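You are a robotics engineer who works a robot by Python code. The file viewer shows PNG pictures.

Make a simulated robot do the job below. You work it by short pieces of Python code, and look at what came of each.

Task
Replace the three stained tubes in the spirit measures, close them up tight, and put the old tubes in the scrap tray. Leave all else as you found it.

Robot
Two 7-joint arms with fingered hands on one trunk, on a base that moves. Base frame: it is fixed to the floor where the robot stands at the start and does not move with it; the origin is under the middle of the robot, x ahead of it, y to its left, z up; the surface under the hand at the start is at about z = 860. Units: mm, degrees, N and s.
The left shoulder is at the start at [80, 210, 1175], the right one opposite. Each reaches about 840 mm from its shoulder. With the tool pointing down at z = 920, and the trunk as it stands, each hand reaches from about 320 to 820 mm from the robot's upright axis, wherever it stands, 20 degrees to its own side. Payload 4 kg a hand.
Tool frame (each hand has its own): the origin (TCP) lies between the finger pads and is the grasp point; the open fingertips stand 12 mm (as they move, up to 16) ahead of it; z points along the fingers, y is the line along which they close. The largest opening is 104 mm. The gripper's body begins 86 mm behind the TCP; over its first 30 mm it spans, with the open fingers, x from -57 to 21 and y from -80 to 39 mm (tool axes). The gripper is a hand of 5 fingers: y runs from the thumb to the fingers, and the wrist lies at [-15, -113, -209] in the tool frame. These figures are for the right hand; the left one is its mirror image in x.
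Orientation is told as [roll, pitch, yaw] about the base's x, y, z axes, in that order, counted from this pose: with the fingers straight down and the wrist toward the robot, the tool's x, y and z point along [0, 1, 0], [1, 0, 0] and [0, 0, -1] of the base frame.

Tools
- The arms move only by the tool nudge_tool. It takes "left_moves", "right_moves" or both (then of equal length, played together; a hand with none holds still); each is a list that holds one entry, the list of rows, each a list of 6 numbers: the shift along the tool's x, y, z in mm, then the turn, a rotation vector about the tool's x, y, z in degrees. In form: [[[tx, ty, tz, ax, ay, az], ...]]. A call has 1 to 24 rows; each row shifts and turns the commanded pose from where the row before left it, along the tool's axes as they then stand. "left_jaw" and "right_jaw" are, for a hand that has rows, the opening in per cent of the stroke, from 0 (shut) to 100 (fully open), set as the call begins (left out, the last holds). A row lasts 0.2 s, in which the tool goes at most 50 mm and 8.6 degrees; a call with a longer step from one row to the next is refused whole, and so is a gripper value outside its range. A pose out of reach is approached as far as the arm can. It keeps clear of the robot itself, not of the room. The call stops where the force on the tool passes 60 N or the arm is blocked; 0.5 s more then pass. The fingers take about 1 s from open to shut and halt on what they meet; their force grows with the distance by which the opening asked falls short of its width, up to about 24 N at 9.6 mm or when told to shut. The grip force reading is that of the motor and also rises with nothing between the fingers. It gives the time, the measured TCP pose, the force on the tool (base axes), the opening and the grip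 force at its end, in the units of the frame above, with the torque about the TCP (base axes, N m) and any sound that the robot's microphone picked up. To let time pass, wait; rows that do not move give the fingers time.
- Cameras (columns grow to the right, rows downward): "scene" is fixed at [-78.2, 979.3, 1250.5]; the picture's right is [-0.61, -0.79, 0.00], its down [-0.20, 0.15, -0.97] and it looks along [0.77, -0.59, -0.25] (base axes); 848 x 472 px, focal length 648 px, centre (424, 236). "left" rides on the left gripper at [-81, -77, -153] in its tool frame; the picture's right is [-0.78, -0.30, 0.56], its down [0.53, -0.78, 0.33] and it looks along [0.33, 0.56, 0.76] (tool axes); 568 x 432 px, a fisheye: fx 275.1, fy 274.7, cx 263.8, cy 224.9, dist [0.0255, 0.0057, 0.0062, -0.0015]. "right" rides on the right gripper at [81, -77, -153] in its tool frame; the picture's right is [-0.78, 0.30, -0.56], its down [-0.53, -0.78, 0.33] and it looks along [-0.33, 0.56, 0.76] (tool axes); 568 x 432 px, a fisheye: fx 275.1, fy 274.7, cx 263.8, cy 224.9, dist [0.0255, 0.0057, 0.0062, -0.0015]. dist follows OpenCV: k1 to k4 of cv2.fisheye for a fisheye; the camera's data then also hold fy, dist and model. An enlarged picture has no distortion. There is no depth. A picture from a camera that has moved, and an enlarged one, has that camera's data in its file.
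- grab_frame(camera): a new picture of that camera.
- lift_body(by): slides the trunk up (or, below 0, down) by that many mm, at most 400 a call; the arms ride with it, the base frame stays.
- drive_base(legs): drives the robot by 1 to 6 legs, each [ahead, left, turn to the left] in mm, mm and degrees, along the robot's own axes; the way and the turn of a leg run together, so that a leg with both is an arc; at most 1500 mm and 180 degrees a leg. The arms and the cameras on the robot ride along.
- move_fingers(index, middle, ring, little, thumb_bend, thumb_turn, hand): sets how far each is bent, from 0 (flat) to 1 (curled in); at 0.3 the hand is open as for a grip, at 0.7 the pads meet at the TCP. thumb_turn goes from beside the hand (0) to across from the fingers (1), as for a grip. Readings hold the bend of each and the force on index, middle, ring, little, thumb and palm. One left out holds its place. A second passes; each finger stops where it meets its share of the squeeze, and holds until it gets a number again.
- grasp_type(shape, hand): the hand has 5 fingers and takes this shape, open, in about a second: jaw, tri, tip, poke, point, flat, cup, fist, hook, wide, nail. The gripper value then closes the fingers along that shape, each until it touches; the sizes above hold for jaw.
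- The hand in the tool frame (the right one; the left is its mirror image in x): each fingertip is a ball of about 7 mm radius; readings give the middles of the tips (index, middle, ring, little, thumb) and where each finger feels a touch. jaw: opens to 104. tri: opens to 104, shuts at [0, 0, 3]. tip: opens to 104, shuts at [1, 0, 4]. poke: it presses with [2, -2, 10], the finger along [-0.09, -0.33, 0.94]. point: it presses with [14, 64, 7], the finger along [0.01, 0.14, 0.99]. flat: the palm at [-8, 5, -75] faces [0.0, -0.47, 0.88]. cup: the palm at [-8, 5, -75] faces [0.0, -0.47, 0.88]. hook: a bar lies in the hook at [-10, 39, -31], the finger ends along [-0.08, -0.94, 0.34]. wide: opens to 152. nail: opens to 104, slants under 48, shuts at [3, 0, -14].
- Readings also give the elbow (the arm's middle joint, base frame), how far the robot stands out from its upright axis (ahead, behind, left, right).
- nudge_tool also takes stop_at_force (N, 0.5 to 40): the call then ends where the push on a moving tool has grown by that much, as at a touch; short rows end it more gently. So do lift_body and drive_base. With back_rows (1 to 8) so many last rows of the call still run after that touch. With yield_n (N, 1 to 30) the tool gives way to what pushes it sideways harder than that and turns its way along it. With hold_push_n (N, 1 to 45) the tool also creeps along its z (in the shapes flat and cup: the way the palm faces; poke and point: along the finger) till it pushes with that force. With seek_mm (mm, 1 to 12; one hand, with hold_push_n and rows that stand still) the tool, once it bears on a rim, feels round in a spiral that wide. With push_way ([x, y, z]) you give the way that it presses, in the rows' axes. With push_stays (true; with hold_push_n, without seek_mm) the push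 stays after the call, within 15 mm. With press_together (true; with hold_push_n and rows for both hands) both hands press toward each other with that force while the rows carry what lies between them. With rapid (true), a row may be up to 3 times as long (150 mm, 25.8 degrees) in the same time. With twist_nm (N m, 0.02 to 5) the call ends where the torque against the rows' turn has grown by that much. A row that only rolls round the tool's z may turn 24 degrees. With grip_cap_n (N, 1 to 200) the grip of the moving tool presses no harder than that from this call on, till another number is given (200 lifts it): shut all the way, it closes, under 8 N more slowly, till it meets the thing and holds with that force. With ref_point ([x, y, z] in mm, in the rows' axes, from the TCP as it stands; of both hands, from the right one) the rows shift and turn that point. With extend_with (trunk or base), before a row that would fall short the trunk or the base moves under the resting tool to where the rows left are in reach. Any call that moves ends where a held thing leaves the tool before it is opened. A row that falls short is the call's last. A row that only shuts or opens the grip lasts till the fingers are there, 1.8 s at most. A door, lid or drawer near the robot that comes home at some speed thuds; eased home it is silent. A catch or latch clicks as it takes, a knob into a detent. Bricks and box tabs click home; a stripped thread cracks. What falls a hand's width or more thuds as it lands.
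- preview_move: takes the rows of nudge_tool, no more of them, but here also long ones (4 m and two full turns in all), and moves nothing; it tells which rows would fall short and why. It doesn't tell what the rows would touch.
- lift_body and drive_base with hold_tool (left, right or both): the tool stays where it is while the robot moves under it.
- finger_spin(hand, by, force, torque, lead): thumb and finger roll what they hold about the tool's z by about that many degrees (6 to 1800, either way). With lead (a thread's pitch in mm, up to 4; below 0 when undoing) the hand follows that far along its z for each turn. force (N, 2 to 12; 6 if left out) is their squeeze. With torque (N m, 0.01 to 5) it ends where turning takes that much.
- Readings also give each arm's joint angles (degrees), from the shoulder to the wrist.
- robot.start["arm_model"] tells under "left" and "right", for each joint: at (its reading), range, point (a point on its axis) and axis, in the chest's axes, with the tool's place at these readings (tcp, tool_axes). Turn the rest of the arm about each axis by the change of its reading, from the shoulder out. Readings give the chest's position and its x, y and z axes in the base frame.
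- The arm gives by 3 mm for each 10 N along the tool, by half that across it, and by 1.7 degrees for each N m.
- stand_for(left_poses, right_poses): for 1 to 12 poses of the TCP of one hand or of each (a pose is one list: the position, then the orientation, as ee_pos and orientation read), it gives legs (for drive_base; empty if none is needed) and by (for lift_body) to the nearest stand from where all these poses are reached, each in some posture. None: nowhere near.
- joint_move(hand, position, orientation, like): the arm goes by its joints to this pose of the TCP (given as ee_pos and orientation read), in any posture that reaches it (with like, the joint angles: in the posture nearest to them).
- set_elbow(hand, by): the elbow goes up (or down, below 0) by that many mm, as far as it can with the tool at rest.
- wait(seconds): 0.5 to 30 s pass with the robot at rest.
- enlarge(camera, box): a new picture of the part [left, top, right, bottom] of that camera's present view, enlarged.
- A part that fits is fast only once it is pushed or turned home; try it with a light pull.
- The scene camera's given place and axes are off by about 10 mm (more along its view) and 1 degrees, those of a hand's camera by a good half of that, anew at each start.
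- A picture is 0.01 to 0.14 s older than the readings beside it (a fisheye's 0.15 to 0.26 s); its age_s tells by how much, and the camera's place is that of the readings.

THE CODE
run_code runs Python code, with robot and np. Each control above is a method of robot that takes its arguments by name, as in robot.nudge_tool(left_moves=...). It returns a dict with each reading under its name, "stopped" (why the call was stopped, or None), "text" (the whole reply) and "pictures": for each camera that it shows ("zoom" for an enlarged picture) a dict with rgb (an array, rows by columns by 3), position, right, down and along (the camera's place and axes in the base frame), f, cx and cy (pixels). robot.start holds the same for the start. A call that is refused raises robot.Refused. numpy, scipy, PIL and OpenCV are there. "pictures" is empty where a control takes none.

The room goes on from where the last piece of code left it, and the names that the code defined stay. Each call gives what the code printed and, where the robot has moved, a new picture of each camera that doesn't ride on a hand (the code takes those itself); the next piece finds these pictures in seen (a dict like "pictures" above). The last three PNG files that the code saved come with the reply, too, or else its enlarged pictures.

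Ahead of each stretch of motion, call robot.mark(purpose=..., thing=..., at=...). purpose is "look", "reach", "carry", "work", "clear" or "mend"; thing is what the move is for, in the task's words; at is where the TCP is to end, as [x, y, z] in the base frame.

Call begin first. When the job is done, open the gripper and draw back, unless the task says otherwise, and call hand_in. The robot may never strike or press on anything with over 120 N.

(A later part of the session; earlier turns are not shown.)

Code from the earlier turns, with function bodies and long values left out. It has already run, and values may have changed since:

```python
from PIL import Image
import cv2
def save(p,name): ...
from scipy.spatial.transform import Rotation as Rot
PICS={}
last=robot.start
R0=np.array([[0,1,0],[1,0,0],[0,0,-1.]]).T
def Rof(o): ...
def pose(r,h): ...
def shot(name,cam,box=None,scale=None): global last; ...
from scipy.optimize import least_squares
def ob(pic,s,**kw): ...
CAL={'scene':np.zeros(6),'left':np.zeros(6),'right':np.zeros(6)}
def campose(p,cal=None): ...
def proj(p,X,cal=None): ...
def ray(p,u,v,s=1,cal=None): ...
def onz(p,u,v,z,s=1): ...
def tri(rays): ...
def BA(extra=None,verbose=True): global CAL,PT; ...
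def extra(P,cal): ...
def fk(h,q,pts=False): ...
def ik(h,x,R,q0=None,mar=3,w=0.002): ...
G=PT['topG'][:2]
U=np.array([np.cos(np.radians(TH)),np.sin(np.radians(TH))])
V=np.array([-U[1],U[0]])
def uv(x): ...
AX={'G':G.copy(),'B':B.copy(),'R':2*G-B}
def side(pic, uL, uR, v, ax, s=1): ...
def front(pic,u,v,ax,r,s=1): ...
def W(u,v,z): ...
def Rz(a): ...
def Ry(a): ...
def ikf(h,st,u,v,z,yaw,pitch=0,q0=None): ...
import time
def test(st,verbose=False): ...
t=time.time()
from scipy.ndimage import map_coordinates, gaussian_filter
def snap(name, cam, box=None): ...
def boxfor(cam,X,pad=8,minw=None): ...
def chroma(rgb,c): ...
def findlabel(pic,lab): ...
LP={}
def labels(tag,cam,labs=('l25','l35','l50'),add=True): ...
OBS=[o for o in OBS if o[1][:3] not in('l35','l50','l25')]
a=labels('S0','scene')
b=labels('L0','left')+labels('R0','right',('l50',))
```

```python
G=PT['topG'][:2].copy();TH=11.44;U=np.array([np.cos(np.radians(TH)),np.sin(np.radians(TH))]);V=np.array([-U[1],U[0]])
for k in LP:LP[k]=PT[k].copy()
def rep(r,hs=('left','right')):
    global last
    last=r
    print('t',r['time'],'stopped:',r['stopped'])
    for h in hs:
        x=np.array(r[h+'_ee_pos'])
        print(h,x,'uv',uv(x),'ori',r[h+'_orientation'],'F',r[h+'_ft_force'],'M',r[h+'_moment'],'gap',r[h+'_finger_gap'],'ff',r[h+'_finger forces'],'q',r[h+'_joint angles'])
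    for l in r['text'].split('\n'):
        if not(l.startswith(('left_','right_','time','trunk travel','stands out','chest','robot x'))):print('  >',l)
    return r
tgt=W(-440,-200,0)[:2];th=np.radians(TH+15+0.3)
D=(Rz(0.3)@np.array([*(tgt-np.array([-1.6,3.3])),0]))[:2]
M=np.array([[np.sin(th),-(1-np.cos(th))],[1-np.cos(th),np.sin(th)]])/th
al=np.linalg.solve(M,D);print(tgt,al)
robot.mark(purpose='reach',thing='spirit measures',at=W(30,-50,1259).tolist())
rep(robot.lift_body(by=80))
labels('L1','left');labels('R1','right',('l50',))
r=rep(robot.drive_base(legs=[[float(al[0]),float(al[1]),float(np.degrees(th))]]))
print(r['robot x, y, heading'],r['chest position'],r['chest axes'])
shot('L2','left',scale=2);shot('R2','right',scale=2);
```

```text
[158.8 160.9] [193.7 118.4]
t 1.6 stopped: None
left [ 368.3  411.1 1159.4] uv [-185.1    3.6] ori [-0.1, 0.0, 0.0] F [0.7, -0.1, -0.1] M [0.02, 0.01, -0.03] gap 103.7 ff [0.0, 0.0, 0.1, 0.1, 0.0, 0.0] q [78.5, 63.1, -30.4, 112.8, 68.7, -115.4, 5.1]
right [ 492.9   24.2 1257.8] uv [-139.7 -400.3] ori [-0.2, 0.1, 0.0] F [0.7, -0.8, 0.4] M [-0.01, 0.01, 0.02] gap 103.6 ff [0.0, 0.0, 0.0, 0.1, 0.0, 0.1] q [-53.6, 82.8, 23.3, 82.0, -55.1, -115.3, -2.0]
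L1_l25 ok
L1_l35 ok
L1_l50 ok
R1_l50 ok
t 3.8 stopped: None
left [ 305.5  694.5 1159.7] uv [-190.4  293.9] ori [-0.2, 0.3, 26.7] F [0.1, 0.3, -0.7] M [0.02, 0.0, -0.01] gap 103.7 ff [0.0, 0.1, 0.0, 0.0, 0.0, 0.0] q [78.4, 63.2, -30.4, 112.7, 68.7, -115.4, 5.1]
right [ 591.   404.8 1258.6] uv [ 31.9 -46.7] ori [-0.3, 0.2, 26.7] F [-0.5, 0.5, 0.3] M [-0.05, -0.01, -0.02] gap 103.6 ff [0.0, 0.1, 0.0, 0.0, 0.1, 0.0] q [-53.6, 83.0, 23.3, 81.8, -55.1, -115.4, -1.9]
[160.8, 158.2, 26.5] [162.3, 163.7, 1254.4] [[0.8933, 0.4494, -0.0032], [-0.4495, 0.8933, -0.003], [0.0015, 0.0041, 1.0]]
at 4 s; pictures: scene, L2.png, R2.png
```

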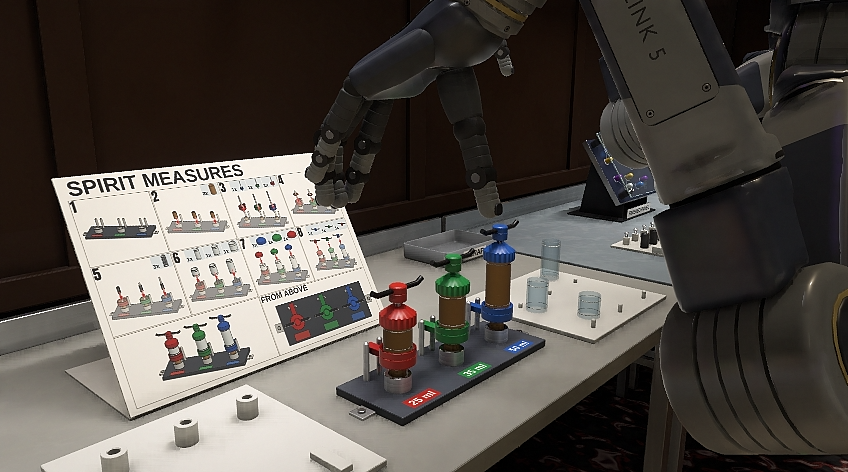

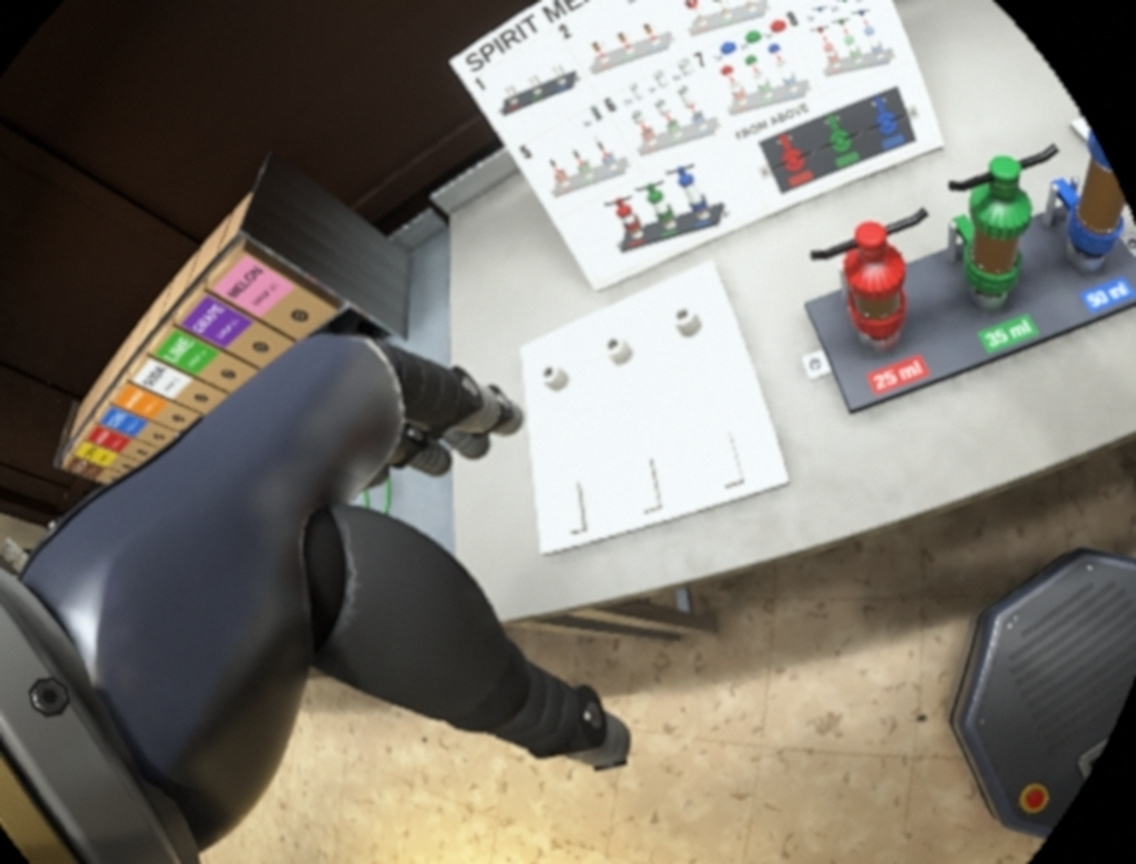

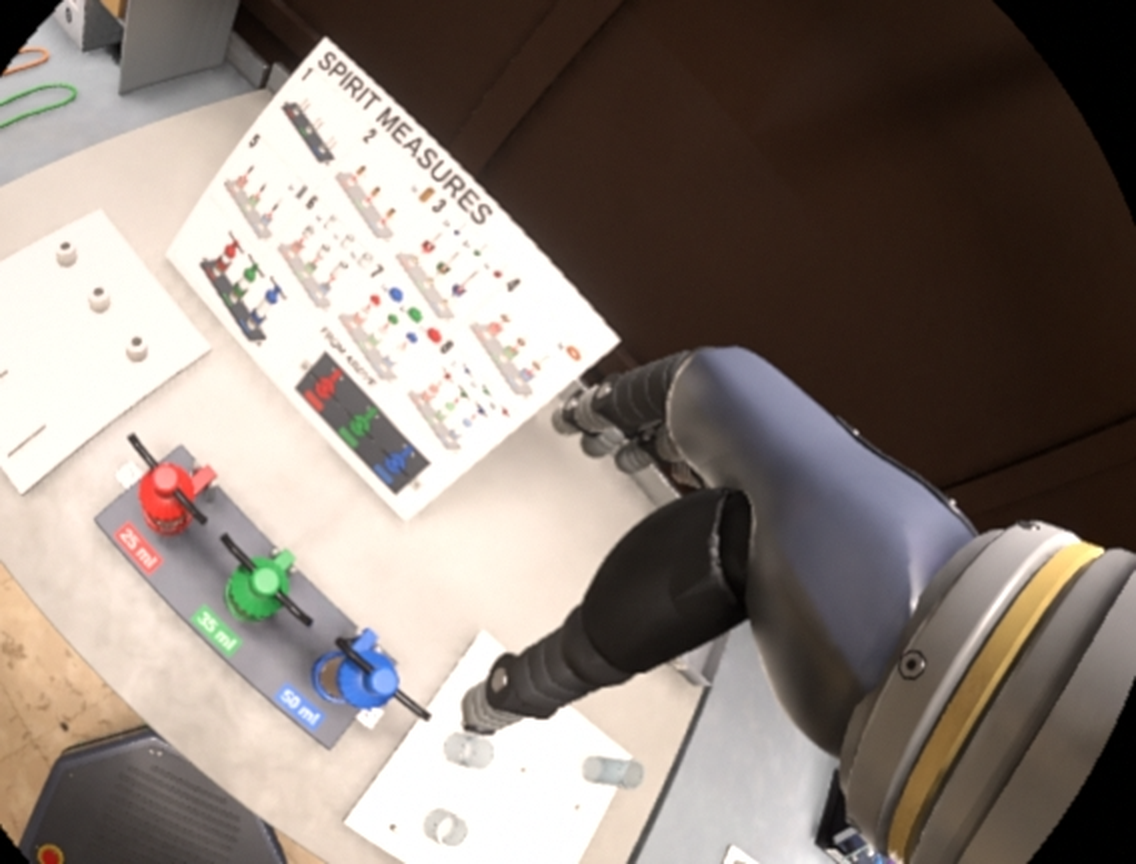

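```python
a=labels('L2','left')+labels('R2','right')
Image.fromarray(np.vstack([np.hstack(a[:3]),np.hstack(a[3:])])).save('a.png')
AX={'G':G.copy(),'B':W(0,-105,0)[:2],'R':W(0,105,0)[:2]}
TOP={'R':1006.5,'G':1021.4,'B':1044}
def hubs(tag,cam,cs='RGB'):
    ims=[]
    for c in cs:
        X=np.array([[*(AX[c]+14*np.array([np.cos(t),np.sin(t)])),TOP[c]] for t in np.arange(0,6.3,.5)])
        b=boxfor(cam,X,pad=10)
        if b is None:continue
        p=snap(f'{tag}_top{c}',cam,b);ims.append(p['rgb'])
    return ims
Image.fromarray(np.hstack(hubs('L2','left'))).save('b.png')
Image.fromarray(np.hstack(hubs('R2','right'))).save('c.png')
BA(extra)
```

```text
L2_l25 ok
L2_l35 ok
R2_l25 ok
R2_l35 ok
R2_l50 ok
Traceback (most recent call last):
  File "code19", line 3, in <module>
    Image.fromarray(np.vstack([np.hstack(a[:3]),np.hstack(a[3:])])).save('a.png')
                    ~~~~~~~~~^^^^^^^^^^^^^^^^^^^^^^^^^^^^^^^^^^^^^
ValueError: all the input array dimensions except for the concatenation axis must match exactly, but along dimension 1, the array at index 0 has size 1200 and the array at index 1 has size 800
at 4 s; pictures: 068_zoom.png, 070_zoom.png, 072_zoom.png
```

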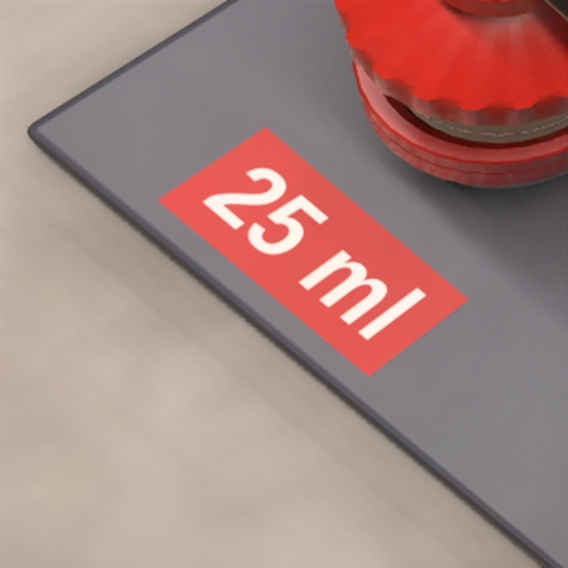

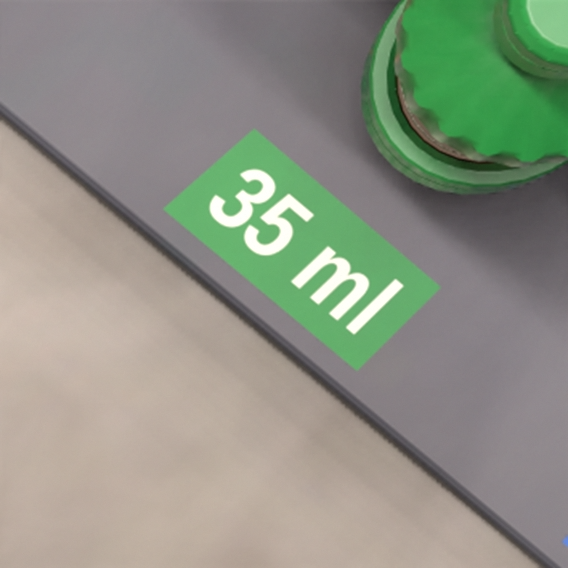

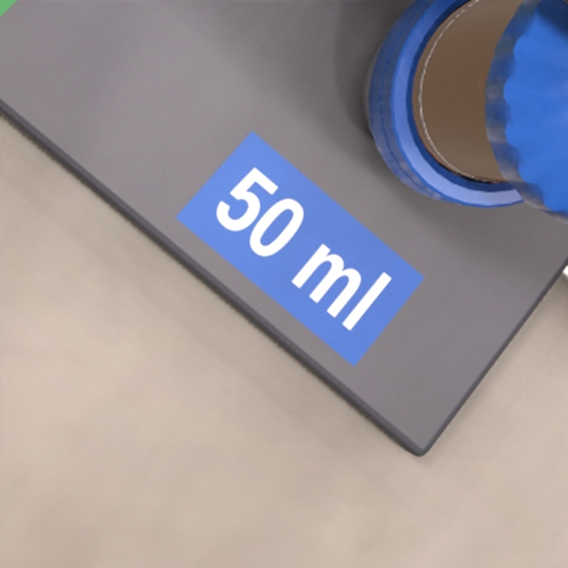

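```python
AX={'G':G.copy(),'B':W(0,-105,0)[:2],'R':W(0,105,0)[:2]}
TOP={'R':1006.5,'G':1021.4,'B':1044}
def hubs(tag,cam,cs='RGB'):
    ims=[]
    for c in cs:
        X=np.array([[*(AX[c]+14*np.array([np.cos(t),np.sin(t)])),TOP[c]] for t in np.arange(0,6.3,.5)])
        b=boxfor(cam,X,pad=10)
        if b is None:continue
        p=snap(f'{tag}_top{c}',cam,b);ims.append(p['rgb'])
    return ims
Image.fromarray(np.hstack(hubs('L2','left'))).save('b.png')
Image.fromarray(np.hstack(hubs('R2','right'))).save('c.png')
BA(extra)
```

```text
rms 0.5695433878564474 [('L0c', 'topB', np.float64(0.8)), ('R0a', 'p1', np.float64(1.2)), ('R0a', 'q3', np.float64(0.9)), ('L0d', 'p1', np.float64(1.3)), ('L0d', 'q3', np.float64(0.9)), ('R0e', 'pC', np.float64(0.8)), ('S0B', 'pC', np.float64(0.8)), ('S0B', 'trNL', np.float64(1.1)), ('S0B', 'trFR', np.float64(1.2)), ('R0c', 'trNL', np.float64(1.5)), ('R0c', 'trFR', np.float64(1.7)), ('R1_l50', 'l50a', np.float64(1.8)), ('R1_l50', 'l50b', np.float64(1.8)), ('R1_l50', 'l50c', np.float64(1.8)), ('R1_l50', 'l50d', np.float64(1.9))]
scene [0.35, 1.07, 1.19, 1.06, -0.04, -0.19]
left [-6.12, 3.21, 5.14, 0.68, 0.04, 0.22]
right [-1.61, 6.69, -15.54, 0.54, 0.25, 0.27]
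fFR [639.  308.5 875. ] [3.1 3.3 4.1]
fNR [527. 286. 875.] [2.7 2.9 3.9]
gpBL [612.  364.5 928.3] [2.9 3.2 3.9]
gpBR [616.3 342.4 928.4] [2.9 3.2 3.9]
gpGR [595.7 445.3 928.8] [2.8 3.2 3.9]
l25a [475.2 567.1 877.1] [2.4 2.8 3.9]
l25b [485.  517.9 877.1] [2.4 2.8 3.9]
l25c [504.7 521.8 877.1] [2.5 2.9 3.9]
l25d [495.  571.  877.1] [2.5 2.9 3.9]
l35a [495.7 463.9 877.1] [2.4 2.8 3.9]
l35b [505.4 414.7 877.1] [2.5 2.8 3.9]
l35c [525.1 418.6 877.1] [2.5 2.9 3.9]
l35d [515.4 467.8 877.1] [2.5 2.9 3.9]
l50a [515.8 360.6 877. ] [2.6 2.9 3.9]
l50b [525.5 311.3 877. ] [2.6 2.9 3.9]
l50c [545.3 315.2 877. ] [2.7 3.  3.9]
l50d [535.6 364.5 877.1] [2.6 2.9 3.9]
p1 [520.4 182.3 884.9] [2.7 2.9 3.9]
p2 [539.   88.7 884.9] [3.  3.1 3.9]
p3 [557.5  -5.7 884.9] [3.2 3.3 3.9]
pA [488.8 220.2 870.1] [2.6 2.8 3.9]
pB [543.8 -54.9 870. ] [3.3 3.3 3.9]
pC [796.7  -3.6 872.4] [4.1 4.1 4.2]
pD [744.5 271.5 870.1] [3.6 3.7 3.9]
q1 [653.8 208.4 879. ] [3.2 3.4 4. ]
q2 [672.2 114.2 879. ] [3.4 3.5 4. ]
q3 [690.6  20.6 878.9] [3.6 3.7 4. ]
scR [582.9 284.2 871. ] [2.9 3.1 4.1]
tM [629.2 194.7 925.7] [3.1 3.3 3.9]
tS [557.  148.2 910.2] [2.9 3.1 3.9]
tT [739.6  39.7 948.2] [3.7 3.8 4. ]
tipBL [ 561.6  387.  1048.7] [2.7 3.  3.7]
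tipBR [ 578.5  303.  1049.2] [2.8 3.1 3.7]
topB [ 569.6  345.  1048.7] [2.7 3.1 3.7]
topG [ 548.6  448.6 1025.9] [2.6 3.  3.8]
trFL [1045.1  171.1  900.7] [4.9 4.8 4.3]
trFR [1080.9  -11.6  901.2] [5.5 5.2 4.5]
trNL [930.  147.6 899. ] [4.4 4.4 4.2]
at 4 s; pictures: b.png, c.png
```

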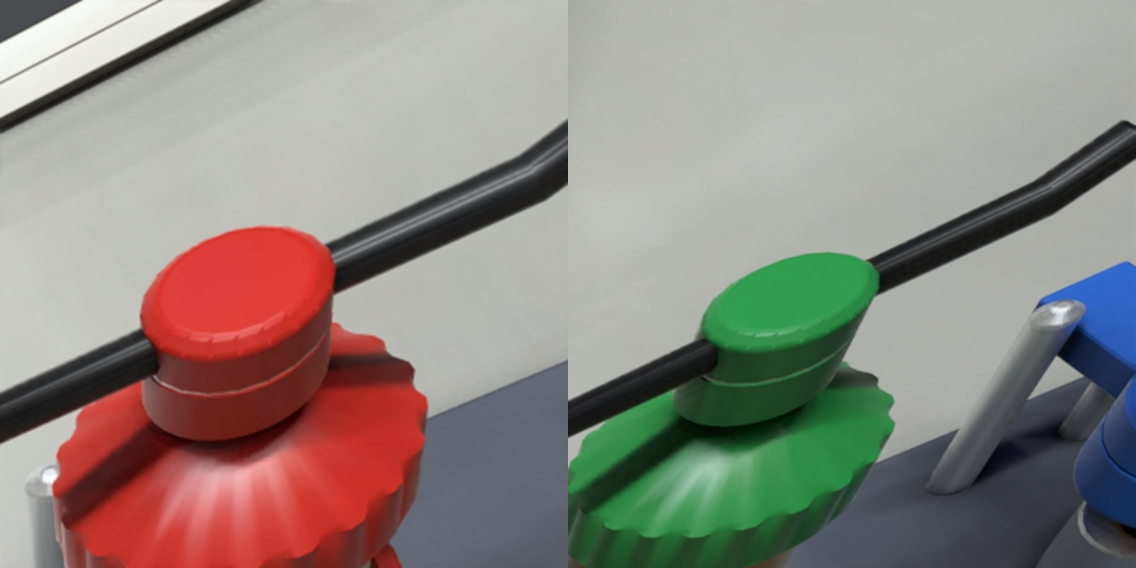

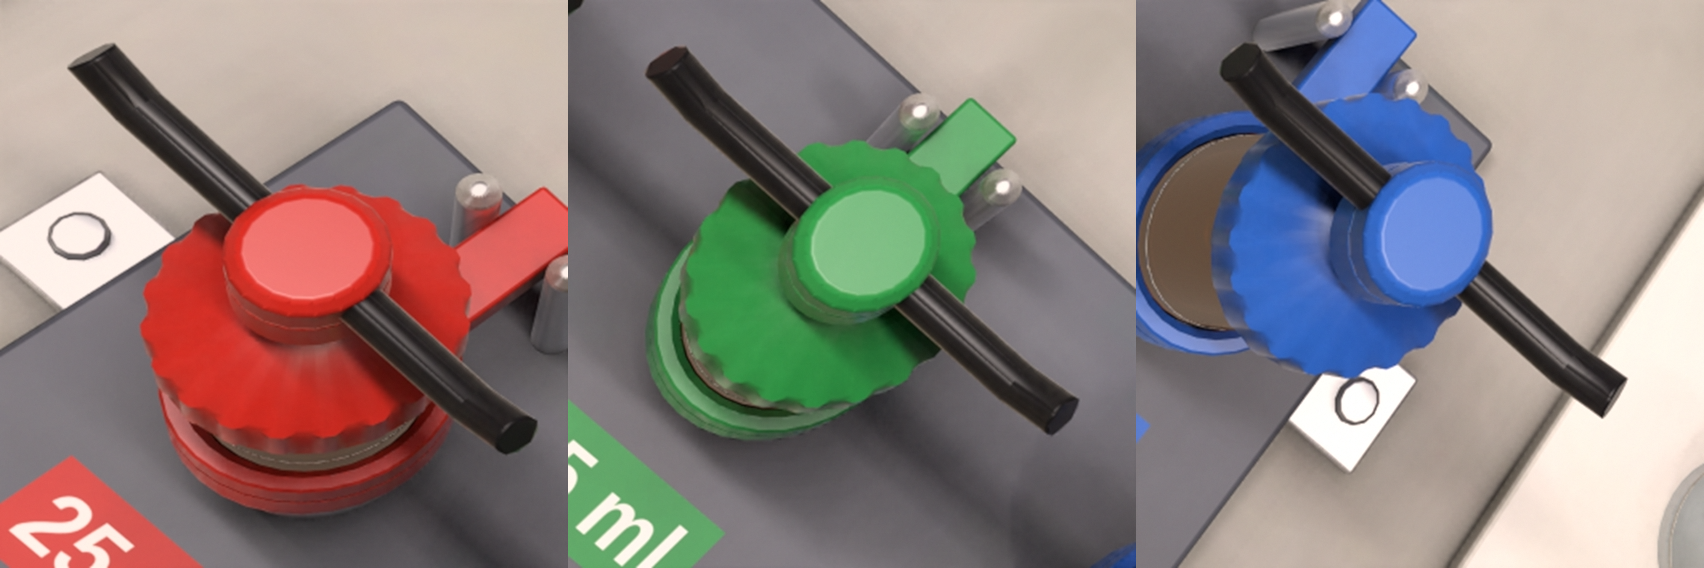

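```python
ob('L2_topR',1,topR=(239,285));ob('L2_topG',1,topG=(791-568,295))
ob('R2_topR',1,topR=(308,246));ob('R2_topG',1,topG=(868-568,241));ob('R2_topB',1,topB=(1430-1136,231))
ob('S0R',1.8,topR=(748,89))
VIEW={}   # per-view correction in base axes about TCP (shift, rotvec deg)
STAND=np.zeros(3)
def vid(p):return None if p['cam']=='scene' else (p['cam'],)+tuple(np.round(p['position'],1))
def isold(n):return n[:2] in('L0','R0','L1','R1')
def BA(extra=None,verbose=True,show=()):
    global CAL,PT,VIEW,STAND
    names=sorted({o[1] for o in OBS});names=[n for n in names if sum(o[1]==n for o in OBS)>1]
    obs=[o for o in OBS if o[1] in names];Z={k:np.zeros(6) for k in CAL}
    views=sorted({vid(PICS[o[0]]) for o in obs}-{None})
    X0=np.array([tri([ray(o[0],o[2],o[3]) for o in obs if o[1]==n]) for n in names])
    O0=np.array([campose(PICS[o[0]],Z)[0] for o in obs]);RR=np.array([campose(PICS[o[0]],Z)[1] for o in obs])
    DL=np.array([R.T@ray(o[0],o[2],o[3],cal=Z)[1] for o,R in zip(obs,RR)])
    ci=np.array([['scene','left','right'].index(PICS[o[0]]['cam']) for o in obs]);pi=np.array([names.index(o[1]) for o in obs])
    vi=np.array([views.index(vid(PICS[o[0]])) if c else len(views) for o,c in zip(obs,ci)])
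    T=np.array([PICS[o[0]]['tool'][0] if c else np.zeros(3) for o,c in zip(obs,ci)])
    old=np.array([isold(o[0]) for o in obs])
    sg=np.array([0.15 if o[1][:3] in('l25','l35','l50') else 1.2 if o[1][:2] in('tr','pA','pB','pC','pD','fN','fF') else 0.5 for o in obs])
    nv=len(views);n0=21+6*nv
    def res(x,det=False):
        C=x[:18].reshape(3,6);st=x[18:21];Vw=np.vstack([x[21:n0].reshape(-1,6),np.zeros(6)]);X=x[n0:].reshape(-1,3)
        o=O0+np.einsum('nij,nj->ni',RR,C[ci,:3]);d=np.einsum('nij,nj->ni',RR,Rot.from_rotvec(np.radians(C[ci,3:])).apply(DL))
        rv=Rot.from_rotvec(np.radians(Vw[vi,3:]));o=T+rv.apply(o-T)+Vw[vi,:3];d=rv.apply(d)
        Rs=Rz(st[2]);o[old]=o[old]@Rs.T+[st[0],st[1],0];d[old]=d[old]@Rs.T
        e=np.cross(X[pi]-o,d)
        if det:return np.linalg.norm(e,axis=1)
        pri=[C[0]/[7,7,12,.7,.7,.7],C[1]/[3.5,3.5,3.5,.4,.4,.4],C[2]/[3.5,3.5,3.5,.4,.4,.4],st/[3,3,.3],(Vw[:-1]/[.5,.5,.5,.15,.15,.15]).ravel()]
        ex=extra(dict(zip(names,X)),{'scene':C[0],'left':C[1],'right':C[2]}) if extra else []
        return np.concatenate([(e/sg[:,None]).ravel()]+pri+[np.array(ex,float)])
    s=least_squares(res,np.concatenate([CAL['scene'],CAL['left'],CAL['right'],STAND,np.zeros(6*nv),X0.ravel()]),loss='soft_l1',f_scale=2.5,max_nfev=40)
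    x=s.x;CAL={'scene':x[:6],'left':x[6:12],'right':x[12:18]};STAND=x[18:21];VIEW=dict(zip(views,x[21:n0].reshape(-1,6)));PT=dict(zip(names,x[n0:].reshape(-1,3)))
    e=res(x,True);sd=np.sqrt(np.diag(np.linalg.inv(s.jac.T@s.jac)))
    if verbose:
        print('rms',np.sqrt(np.mean(e**2)),[(o[0],o[1],round(float(v),1)) for o,v,g in zip(obs,e,sg) if v>2*g])
        for i,k in enumerate(CAL):print(k,np.round(CAL[k],2).tolist(),np.round(sd[6*i:6*i+6],2).tolist())
        print('stand',np.round(STAND,2).tolist())
        for k in VIEW:print(k[0],np.array(k[1:]),np.round(VIEW[k],2).tolist())
        for i,n in enumerate(names):
            if n in show:print(n,PT[n],sd[n0+3*i:n0+3+3*i])
def extra(P,cal):
    e=[]
    ls=[k for k in P if k[:3] in('l25','l35','l50')]
    m=np.mean([P[k][2] for k in ls]);e+=[(P[k][2]-m)/0.1 for k in ls]
    for g in (['pA','pB','pC','pD'],['p1','p2','p3'],['q1','q2','q3'],['trNL','trFL','trFR']):
        m=np.mean([P[k][2] for k in g]);e+=[(P[k][2]-m)/0.2 for k in g]
    return e
SH=('topR','topG','topB','l25a','l35a','l50a','l50b','pA','tS','tM','tT','trNL')
BA(extra,show=SH)
```

```text
rms 0.4609437300211377 [('R0a', 'p1', 1.4), ('L0d', 'p1', 1.4)]
scene [0.21, 0.75, 13.46, 0.83, -0.18, -0.78] [3.68, 3.48, 4.46, 0.12, 0.25, 0.15]
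left [-3.48, -1.56, 8.91, 0.28, 0.34, 0.17] [2.81, 2.5, 3.34, 0.2, 0.16, 0.21]
right [-0.37, 5.29, -8.19, 0.45, -0.04, -0.1] [2.77, 2.94, 3.46, 0.21, 0.18, 0.21]
stand [4.54, 2.7, 0.18]
left [ 275.9  586.5 1311.4] [0.09, 0.29, -0.02, 0.16, -0.0, 0.01]
left [ 291.5  329.6 1232.6] [-0.02, -0.09, -0.05, -0.16, 0.07, -0.01]
left [ 292.2  329.8 1312.5] [-0.07, -0.05, 0.03, -0.03, 0.03, -0.04]
right [ 416.7  106.4 1412.1] [0.21, -0.05, 0.04, -0.01, -0.13, -0.1]
right [ 417.1  105.5 1332.9] [-0.01, 0.26, -0.19, -0.07, 0.13, 0.06]
right [ 487.8  443.9 1411.5] [-0.21, -0.36, 0.21, 0.12, -0.01, 0.1]
l25a [477.5 565.3 875.4] [3.2 2.9 4.4]
l35a [498.5 462.9 875.4] [3.3 3.  4.4]
l50a [519.3 360.5 875.4] [3.4 3.2 4.4]
l50b [529.3 311.6 875.4] [3.5 3.3 4.4]
pA [493.  221.2 870. ] [3.7 3.6 4.5]
tM [632.6 197.1 923.6] [4.1 3.8 4.3]
tS [561.4 150.4 909. ] [3.9 3.9 4.3]
tT [742.6  44.9 946. ] [5.  4.7 4.3]
topB [ 574.   346.4 1044.9] [3.5 3.3 3.8]
topG [ 552.8  448.9 1022.3] [3.3 3.1 3.9]
topR [ 531.8  551.3 1007.5] [3.2 3.  3.9]
trNL [928.  153.5 896.4] [5.9 4.8 4.8]
at 4 s; pictures: none, as the robot has not moved
```

```python
def tips(h,r=None):
    r=r or last;x,R=pose(r,h);return x+np.array(r[h+'_fingertips'])@R.T
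def drawpts(im,p,X,s,col,closed=True):
    q=(proj(p,X)+.5)*s-.5
    cv2.polylines(im,[np.round(q*16).astype(np.int32)],closed,col,1,cv2.LINE_AA,4)
def ball(p,c,r=7):
    o,_=campose(p);d=(c-o)/np.linalg.norm(c-o);a=np.cross(d,[0,0,1.]);a/=np.linalg.norm(a);b=np.cross(d,a)
    t=np.linspace(0,2*np.pi,48)[:,None];return c+r*(np.cos(t)*a+np.sin(t)*b)
def circ(c,r,R=np.eye(3)):
    t=np.linspace(0,2*np.pi,64)[:,None];return np.asarray(c)+r*(np.cos(t)*R[:,0]+np.sin(t)*R[:,1])
def view(name,cam,X,pad=10,s=1.5,curves=(),hands=(),gain=1,savef=True):
    b=boxfor(cam,np.array(X),pad)
    if b is None:print('out of view',name);return None
    p=snap(name,cam,b);im=p['rgb']
    if gain!=1:im=(255*(im/255.)**(1/gain)).astype(np.uint8)
    im=cv2.resize(im,None,fx=s,fy=s,interpolation=cv2.INTER_CUBIC)
    for h in hands:
        for c in tips(h):drawpts(im,p,ball(p,c),s,(255,255,0))
    for c in curves:drawpts(im,p,c,s,(0,255,255))
    if savef:Image.fromarray(im).save(name+'.png')
    return im
view('a','scene',tips('left'),25,hands=['left'],gain=1.5)
ims=[view('t',h,tips(h)[k],22,s=1,hands=[h],gain=1.5,savef=False) for h in('left','right') for k in (0,4)]
Image.fromarray(np.vstack([np.hstack(ims[:2]),np.hstack(ims[2:])])).save('b.png')
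```

```text
at 4 s; pictures: a.png, b.png
```

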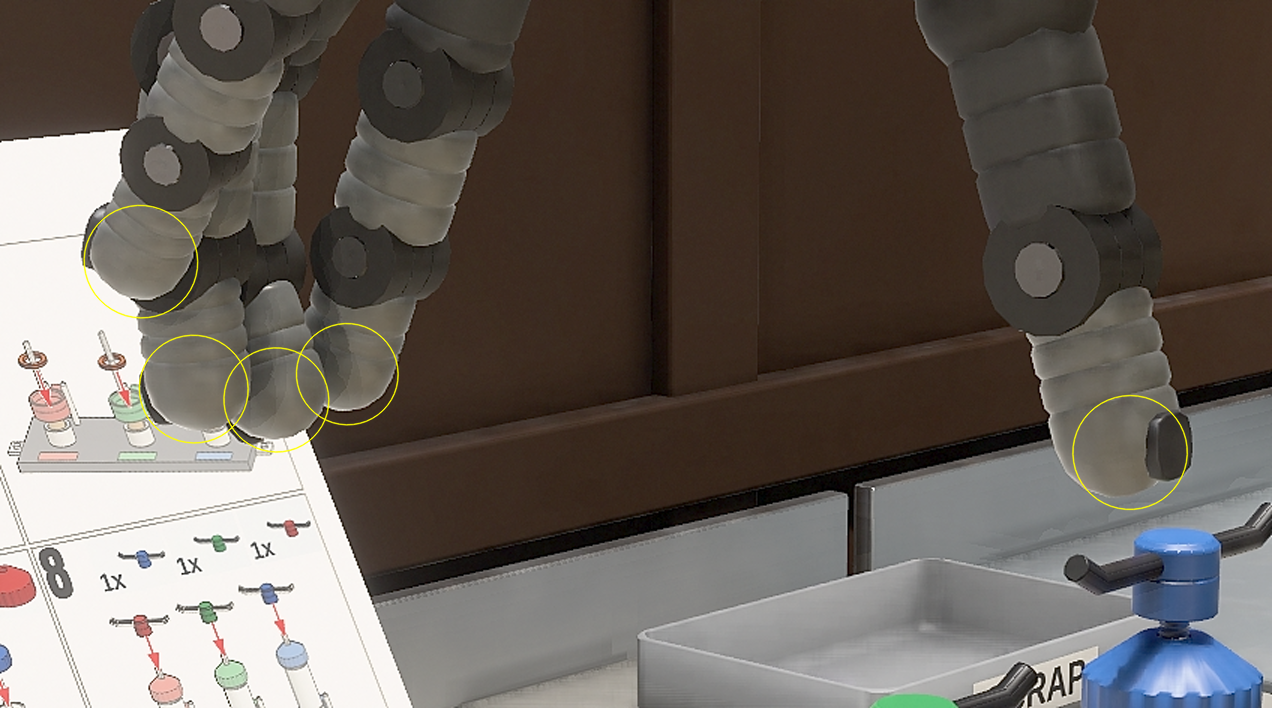

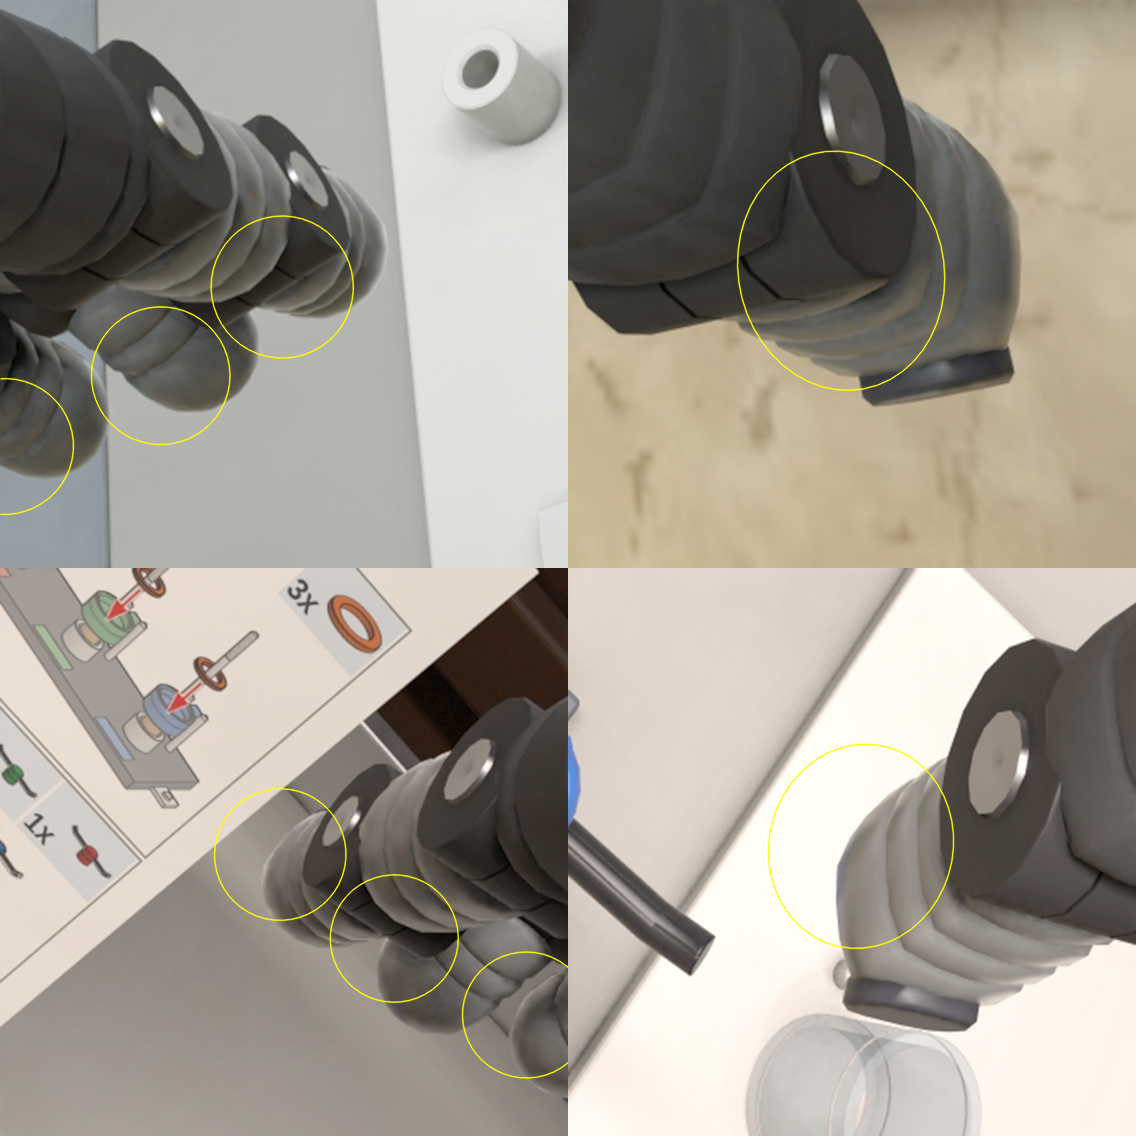

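```python
KN=[]  # (pic, world point, u, v, sigma)
NOM=np.array([[6,58.4,3],[-10.9,59,4],[-28.1,59.3,0],[-43.2,56.8,-18.8],[0.2,-59.4,2]])
def nomtips(h):
    x,R=pose(last,h);return x+(NOM*([1,1,1] if h=='right' else [-1,1,1]))@R.T
for n,h,k in (('fl0','left',0),('fl4','left',4),('fr0','right',0),('fr4','right',4)):view(n,h,tips(h)[k],22,s=1,savef=False)
PICS['fs']=PICS['a']
TL,TR=nomtips('left'),nomtips('right')
KN+=[('fl0',TL[0],316,250,.8),('fl0',TL[1],188,343,.6),('fl0',TL[2],40,411,.6),('fl4',TL[4],912-568,258,1.0)]
KN+=[('fr0',TR[0],329,884-568,.8),('fr0',TR[1],442,970-568,.6),('fr0',TR[2],572,1035-568,.8),('fr4',TR[4],935-568,905-568,1.0)]
KN+=[('fs',TL[k],u/1.5,v/1.5,1.2) for k,(u,v) in enumerate([(347,360),(272,385),(192,378),(140,248),(1116,438)])]
extra0=extra
def extra(P,cal):
    e=list(extra0(P,cal))
    for pic,X,u,v,s in KN:
        o,d=ray(pic,u,v,cal=cal);e+=list(np.cross(X-o,d)/s)
    return e
BA(extra,show=SH)
for pic,X,u,v,s in KN:
    o,d=ray(pic,u,v);print(pic,round(np.linalg.norm(np.cross(X-o,d)),2),end='; ')
```

```text
rms 0.463105391942583 [('R0a', 'p1', 1.4), ('L0d', 'p1', 1.3)]
scene [3.11, 2.52, 10.6, 0.85, -0.52, -0.82] [1.45, 1.13, 2.13, 0.1, 0.14, 0.13]
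left [-6.91, 0.92, 11.11, 0.06, 0.31, 0.01] [0.61, 0.68, 0.8, 0.16, 0.13, 0.13]
right [-5.32, 2.59, -8.72, 0.6, -0.18, -0.27] [0.76, 0.74, 0.96, 0.17, 0.15, 0.12]
stand [3.61, 1.94, 0.26]
left [ 275.9  586.5 1311.4] [-0.05, -0.02, -0.2, 0.12, 0.06, 0.02]
left [ 291.5  329.6 1232.6] [-0.15, -0.15, 0.03, -0.16, 0.03, -0.01]
left [ 292.2  329.8 1312.5] [0.0, -0.06, -0.08, -0.04, 0.01, -0.06]
right [ 416.7  106.4 1412.1] [0.23, -0.04, 0.02, -0.01, -0.15, -0.11]
right [ 417.1  105.5 1332.9] [0.01, 0.31, -0.12, -0.07, 0.1, 0.07]
right [ 487.8  443.9 1411.5] [-0.36, -0.42, 0.19, 0.08, 0.03, 0.16]
l25a [473.9 569.7 876. ] [0.9 0.6 1.2]
l35a [495.3 467.9 875.9] [1.  0.7 1.2]
l50a [516.6 366.  876. ] [1.1 0.9 1.2]
l50b [526.8 317.3 875.9] [1.2 1.  1.2]
pA [491.3 227.  870.5] [1.5 1.4 1.5]
tM [630.4 203.8 924. ] [1.5 1.3 1.3]
tS [559.8 156.8 909.4] [1.5 1.3 1.3]
tT [740.7  52.9 946.3] [2.  1.7 1.5]
topB [ 571.2  352.2 1044.8] [1.  0.9 0.9]
topG [ 549.7  454.2 1022.2] [0.9 0.7 1. ]
topR [ 528.2  556.1 1007.5] [0.9 0.7 1. ]
trNL [924.7 162.3 897.1] [2.9 2.  2.1]
fl0 0.35; fl0 0.22; fl0 0.58; fl4 1.46; fr0 0.05; fr0 0.24; fr0 0.73; fr4 1.14; fs 0.16; fs 0.56; fs 0.97; fs 0.54; fs 1.34;
at 4 s; pictures: 097_zoom.png, 099_zoom.png, 101_zoom.png
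```

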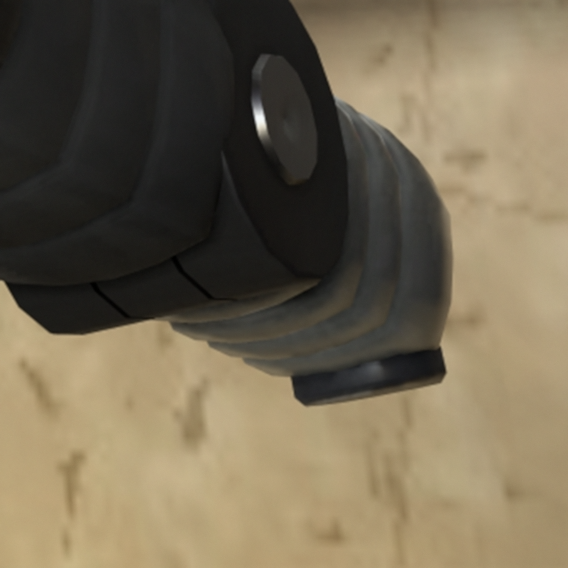

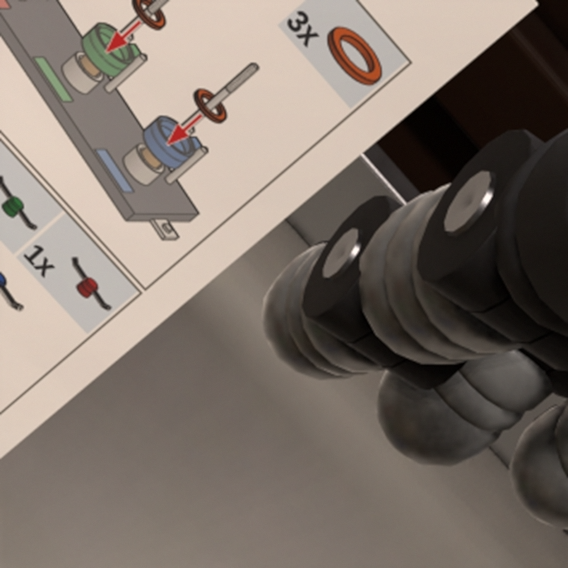

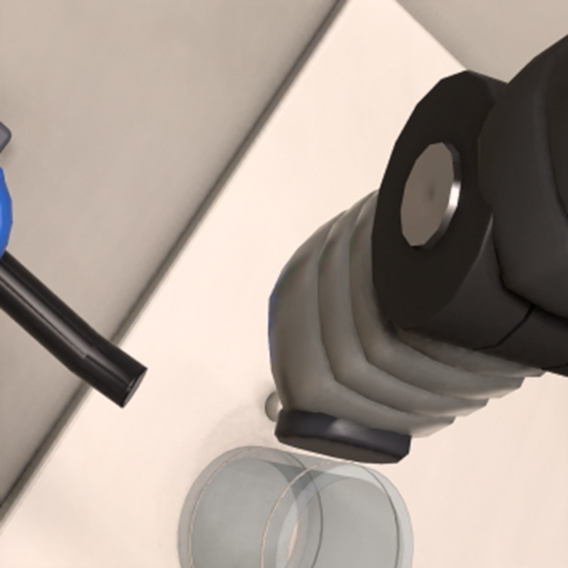

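```python
def setframe():
    global G,TH,U,V,AX,TOP
    d=PT['topR']-PT['topB'];TH=np.degrees(np.arctan2(d[1],d[0]))-90
    G=(PT['topR']+PT['topB']+PT['topG'])[:2]/3
    U=np.array([np.cos(np.radians(TH)),np.sin(np.radians(TH))]);V=np.array([-U[1],U[0]])
    AX={c:PT['top'+c][:2].copy() for c in 'RGB'};TOP={c:PT['top'+c][2] for c in 'RGB'}
    for k in LP:LP[k]=PT[k].copy()
setframe();print(G,TH)
from scipy.spatial.transform import Slerp
def RY(yaw):return Rz(TH+yaw)@R0
def mkrows(x0,Ra,wps,Rb=None,vmax=42,blend=30,vend=8,rot=(0,1),v0=14,acc=14):
    P=[np.array(x0,float)]+[np.array(w,float) for w in wps]
    pts=[P[0]]
    for i in range(1,len(P)-1):
        a,b,c=P[i-1],P[i],P[i+1];bl=blend[i-1] if isinstance(blend,(list,tuple)) else blend
        la,lc=np.linalg.norm(b-a),np.linalg.norm(c-b)
        ra=min(bl,la*(1 if i==1 else .5));rc=min(bl,lc*(1 if i==len(P)-2 else .5));r=min(ra,rc)
        s,e=b+(a-b)/la*r,b+(c-b)/lc*r
        for t in np.linspace(0,1,12):pts.append((1-t)**2*s+2*t*(1-t)*b+t*t*e)
    pts.append(P[-1]);pts=np.array(pts);S=np.r_[0,np.cumsum(np.linalg.norm(np.diff(pts,axis=0),axis=1))];L=S[-1]
    Rb=Ra if Rb is None else Rb;ang=np.degrees(Rot.from_matrix(Ra.T@Rb).magnitude())
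    n=1
    while True:
        k=np.arange(n);v=np.minimum(np.minimum(v0+acc*k,vend+acc*0.8*(n-1-k)),vmax)
        s=np.r_[0,np.cumsum(v)]/v.sum();f=np.clip((s-rot[0])/(rot[1]-rot[0]),0,1)
        if v.sum()>=L and np.diff(f).max()*ang<=8:break
        n+=1
    X=np.stack([np.interp(s*L,S,pts[:,j]) for j in range(3)],1);Rs=Slerp([0,1],Rot.from_matrix([Ra,Rb]))(f).as_matrix()
    rows=[]
    for i in range(n):
        rows.append([*(Rs[i].T@(X[i+1]-X[i])),*np.degrees(Rot.from_matrix(Rs[i].T@Rs[i+1]).as_rotvec())])
    return [[round(float(t),3) for t in r] for r in rows]
def rowsfor(h,wps,yaw=None,R=None,**kw):
    x,Ra=pose(last,h);Rb=R if R is not None else (None if yaw is None else RY(yaw))
    return mkrows(x,Ra,wps,Rb,**kw)
def prev(h,rows):
    r=robot.preview_move(**{h+'_moves':[rows]});print('preview:',r['text'][:400]);return r
def nudge(h,rows,jaw=None,**kw):
    a={h+'_moves':[rows]}
    if jaw is not None:a[h+'_jaw']=float(jaw)
    return rep(robot.nudge_tool(**a,**kw),(h,))
def go(h,wps,yaw=None,R=None,jaw=None,opt={},**kw):
    return nudge(h,rowsfor(h,wps,yaw,R,**kw),jaw,**opt)
def tcpfor(c,off,yaw,z):
    # TCP place that puts tool point off=(x,y) on the vertical axis c
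    R=RY(yaw);return np.array([c[0],c[1],z])-R@np.array([off[0],off[1],0])
T=tcpfor(AX['B'],(-2.5,0),8,TOP['B']+20)
rows=rowsfor('right',[T+[0,0,60],T],8,blend=50);print(len(rows));prev('right',rows)
robot.mark(purpose='reach',thing='push bar of the 50 ml measure',at=(T-[0,0,26]).tolist())
r=rep(robot.grasp_type(shape='tri',hand='right'),('right',));print(r['right_fingertips'],r['right_bend'])
r=go('right',[T+[0,0,60],T],8,blend=50,jaw=42);print(T,r['right_fingertips'],r['right_bend'])
```

```text
[549.7 454.2] 11.927640283321807
8
preview: every row is in reach
right fingertips at the last pose, as now bent (base frame): [[623.0, 377.0, 1063.0], [630.0, 361.0, 1062.0], [635.0, 345.0, 1066.0], [639.0, 330.0, 1085.0], [515.0, 331.0, 1064.0]]
t 4.7 stopped: None
right [ 591.7  403.6 1261. ] uv [ 30.6 -58.2] ori [-0.2, 0.1, 26.7] F [0.2, 0.7, 0.4] M [0.02, 0.0, 0.0] gap 101.9 ff [0.1, 0.0, 0.0, 0.0, 0.1, 0.0] q [-53.6, 83.0, 23.2, 81.9, -55.1, -115.4, -1.9]
[[8.2, 58.1, 2.7], [-9.7, 59.5, 3.8], [-25.5, -7.1, -52.2], [-35.8, -8.5, -56.3], [0.7, -59.1, 2.0]] [0.31, 0.3, 0.94, 0.92, 0.3, 0.97]
t 7.2 stopped: None
right [ 568.6  353.1 1064.5] uv [  -2.4 -102.8] ori [-0.2, 0.3, 20.2] F [-1.4, 0.4, 0.8] M [0.02, -0.01, 0.02] gap 44.8 ff [0.0, 0.1, 0.1, 0.0, 0.1, 0.0] q [-77.8, 55.4, 53.0, 107.4, -59.3, -93.0, 0.1]
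  > right joints allow a turn about the tool's z of: [120.0, -140.0]
[ 570.4  354.5 1064.8] [[9.3, 29.0, 4.5], [-9.1, 28.8, 3.7], [-24.6, -6.8, -55.8], [-36.8, -8.1, -62.6], [-0.9, -29.5, 3.0]] [0.53, 0.53, 0.95, 0.96, 0.52, 1.0]
at 7 s; pictures: scene
```

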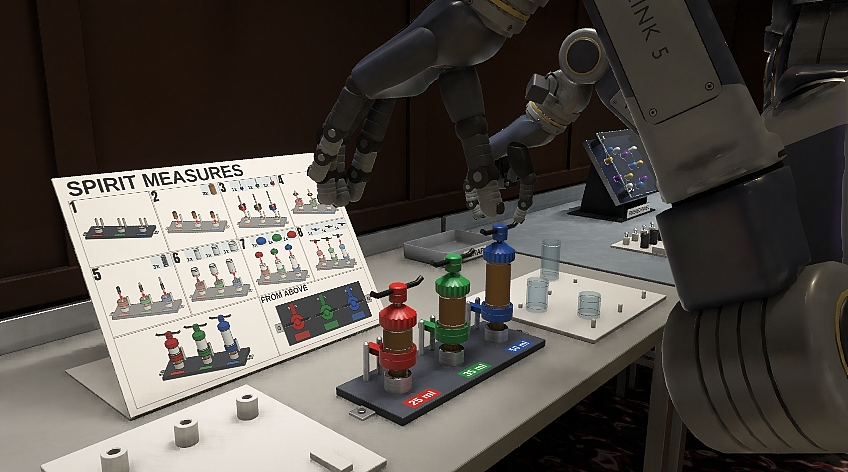

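```python
hubc=lambda c:[circ([*AX[c],TOP[c]],8.6),circ([*AX[c],TOP[c]-8.6],10.8),circ([*AX[c],TOP[c]-18.6],10.8)]
X=np.vstack([tips('right')[[0,1,4]],[[*AX['B'],TOP['B']-25]]])
view('R3a','right',X,20,hands=['right'],curves=hubc('B'),gain=1.3)
view('S3a','scene',X,14,hands=['right'],curves=hubc('B'),gain=1.3)
a=labels('R3','right');shot('R3f','right',scale=2);
```

```text
R3_l25 ok
R3_l35 ok
R3_l50 ok
at 7 s; pictures: R3a.png, S3a.png, R3f.png
```

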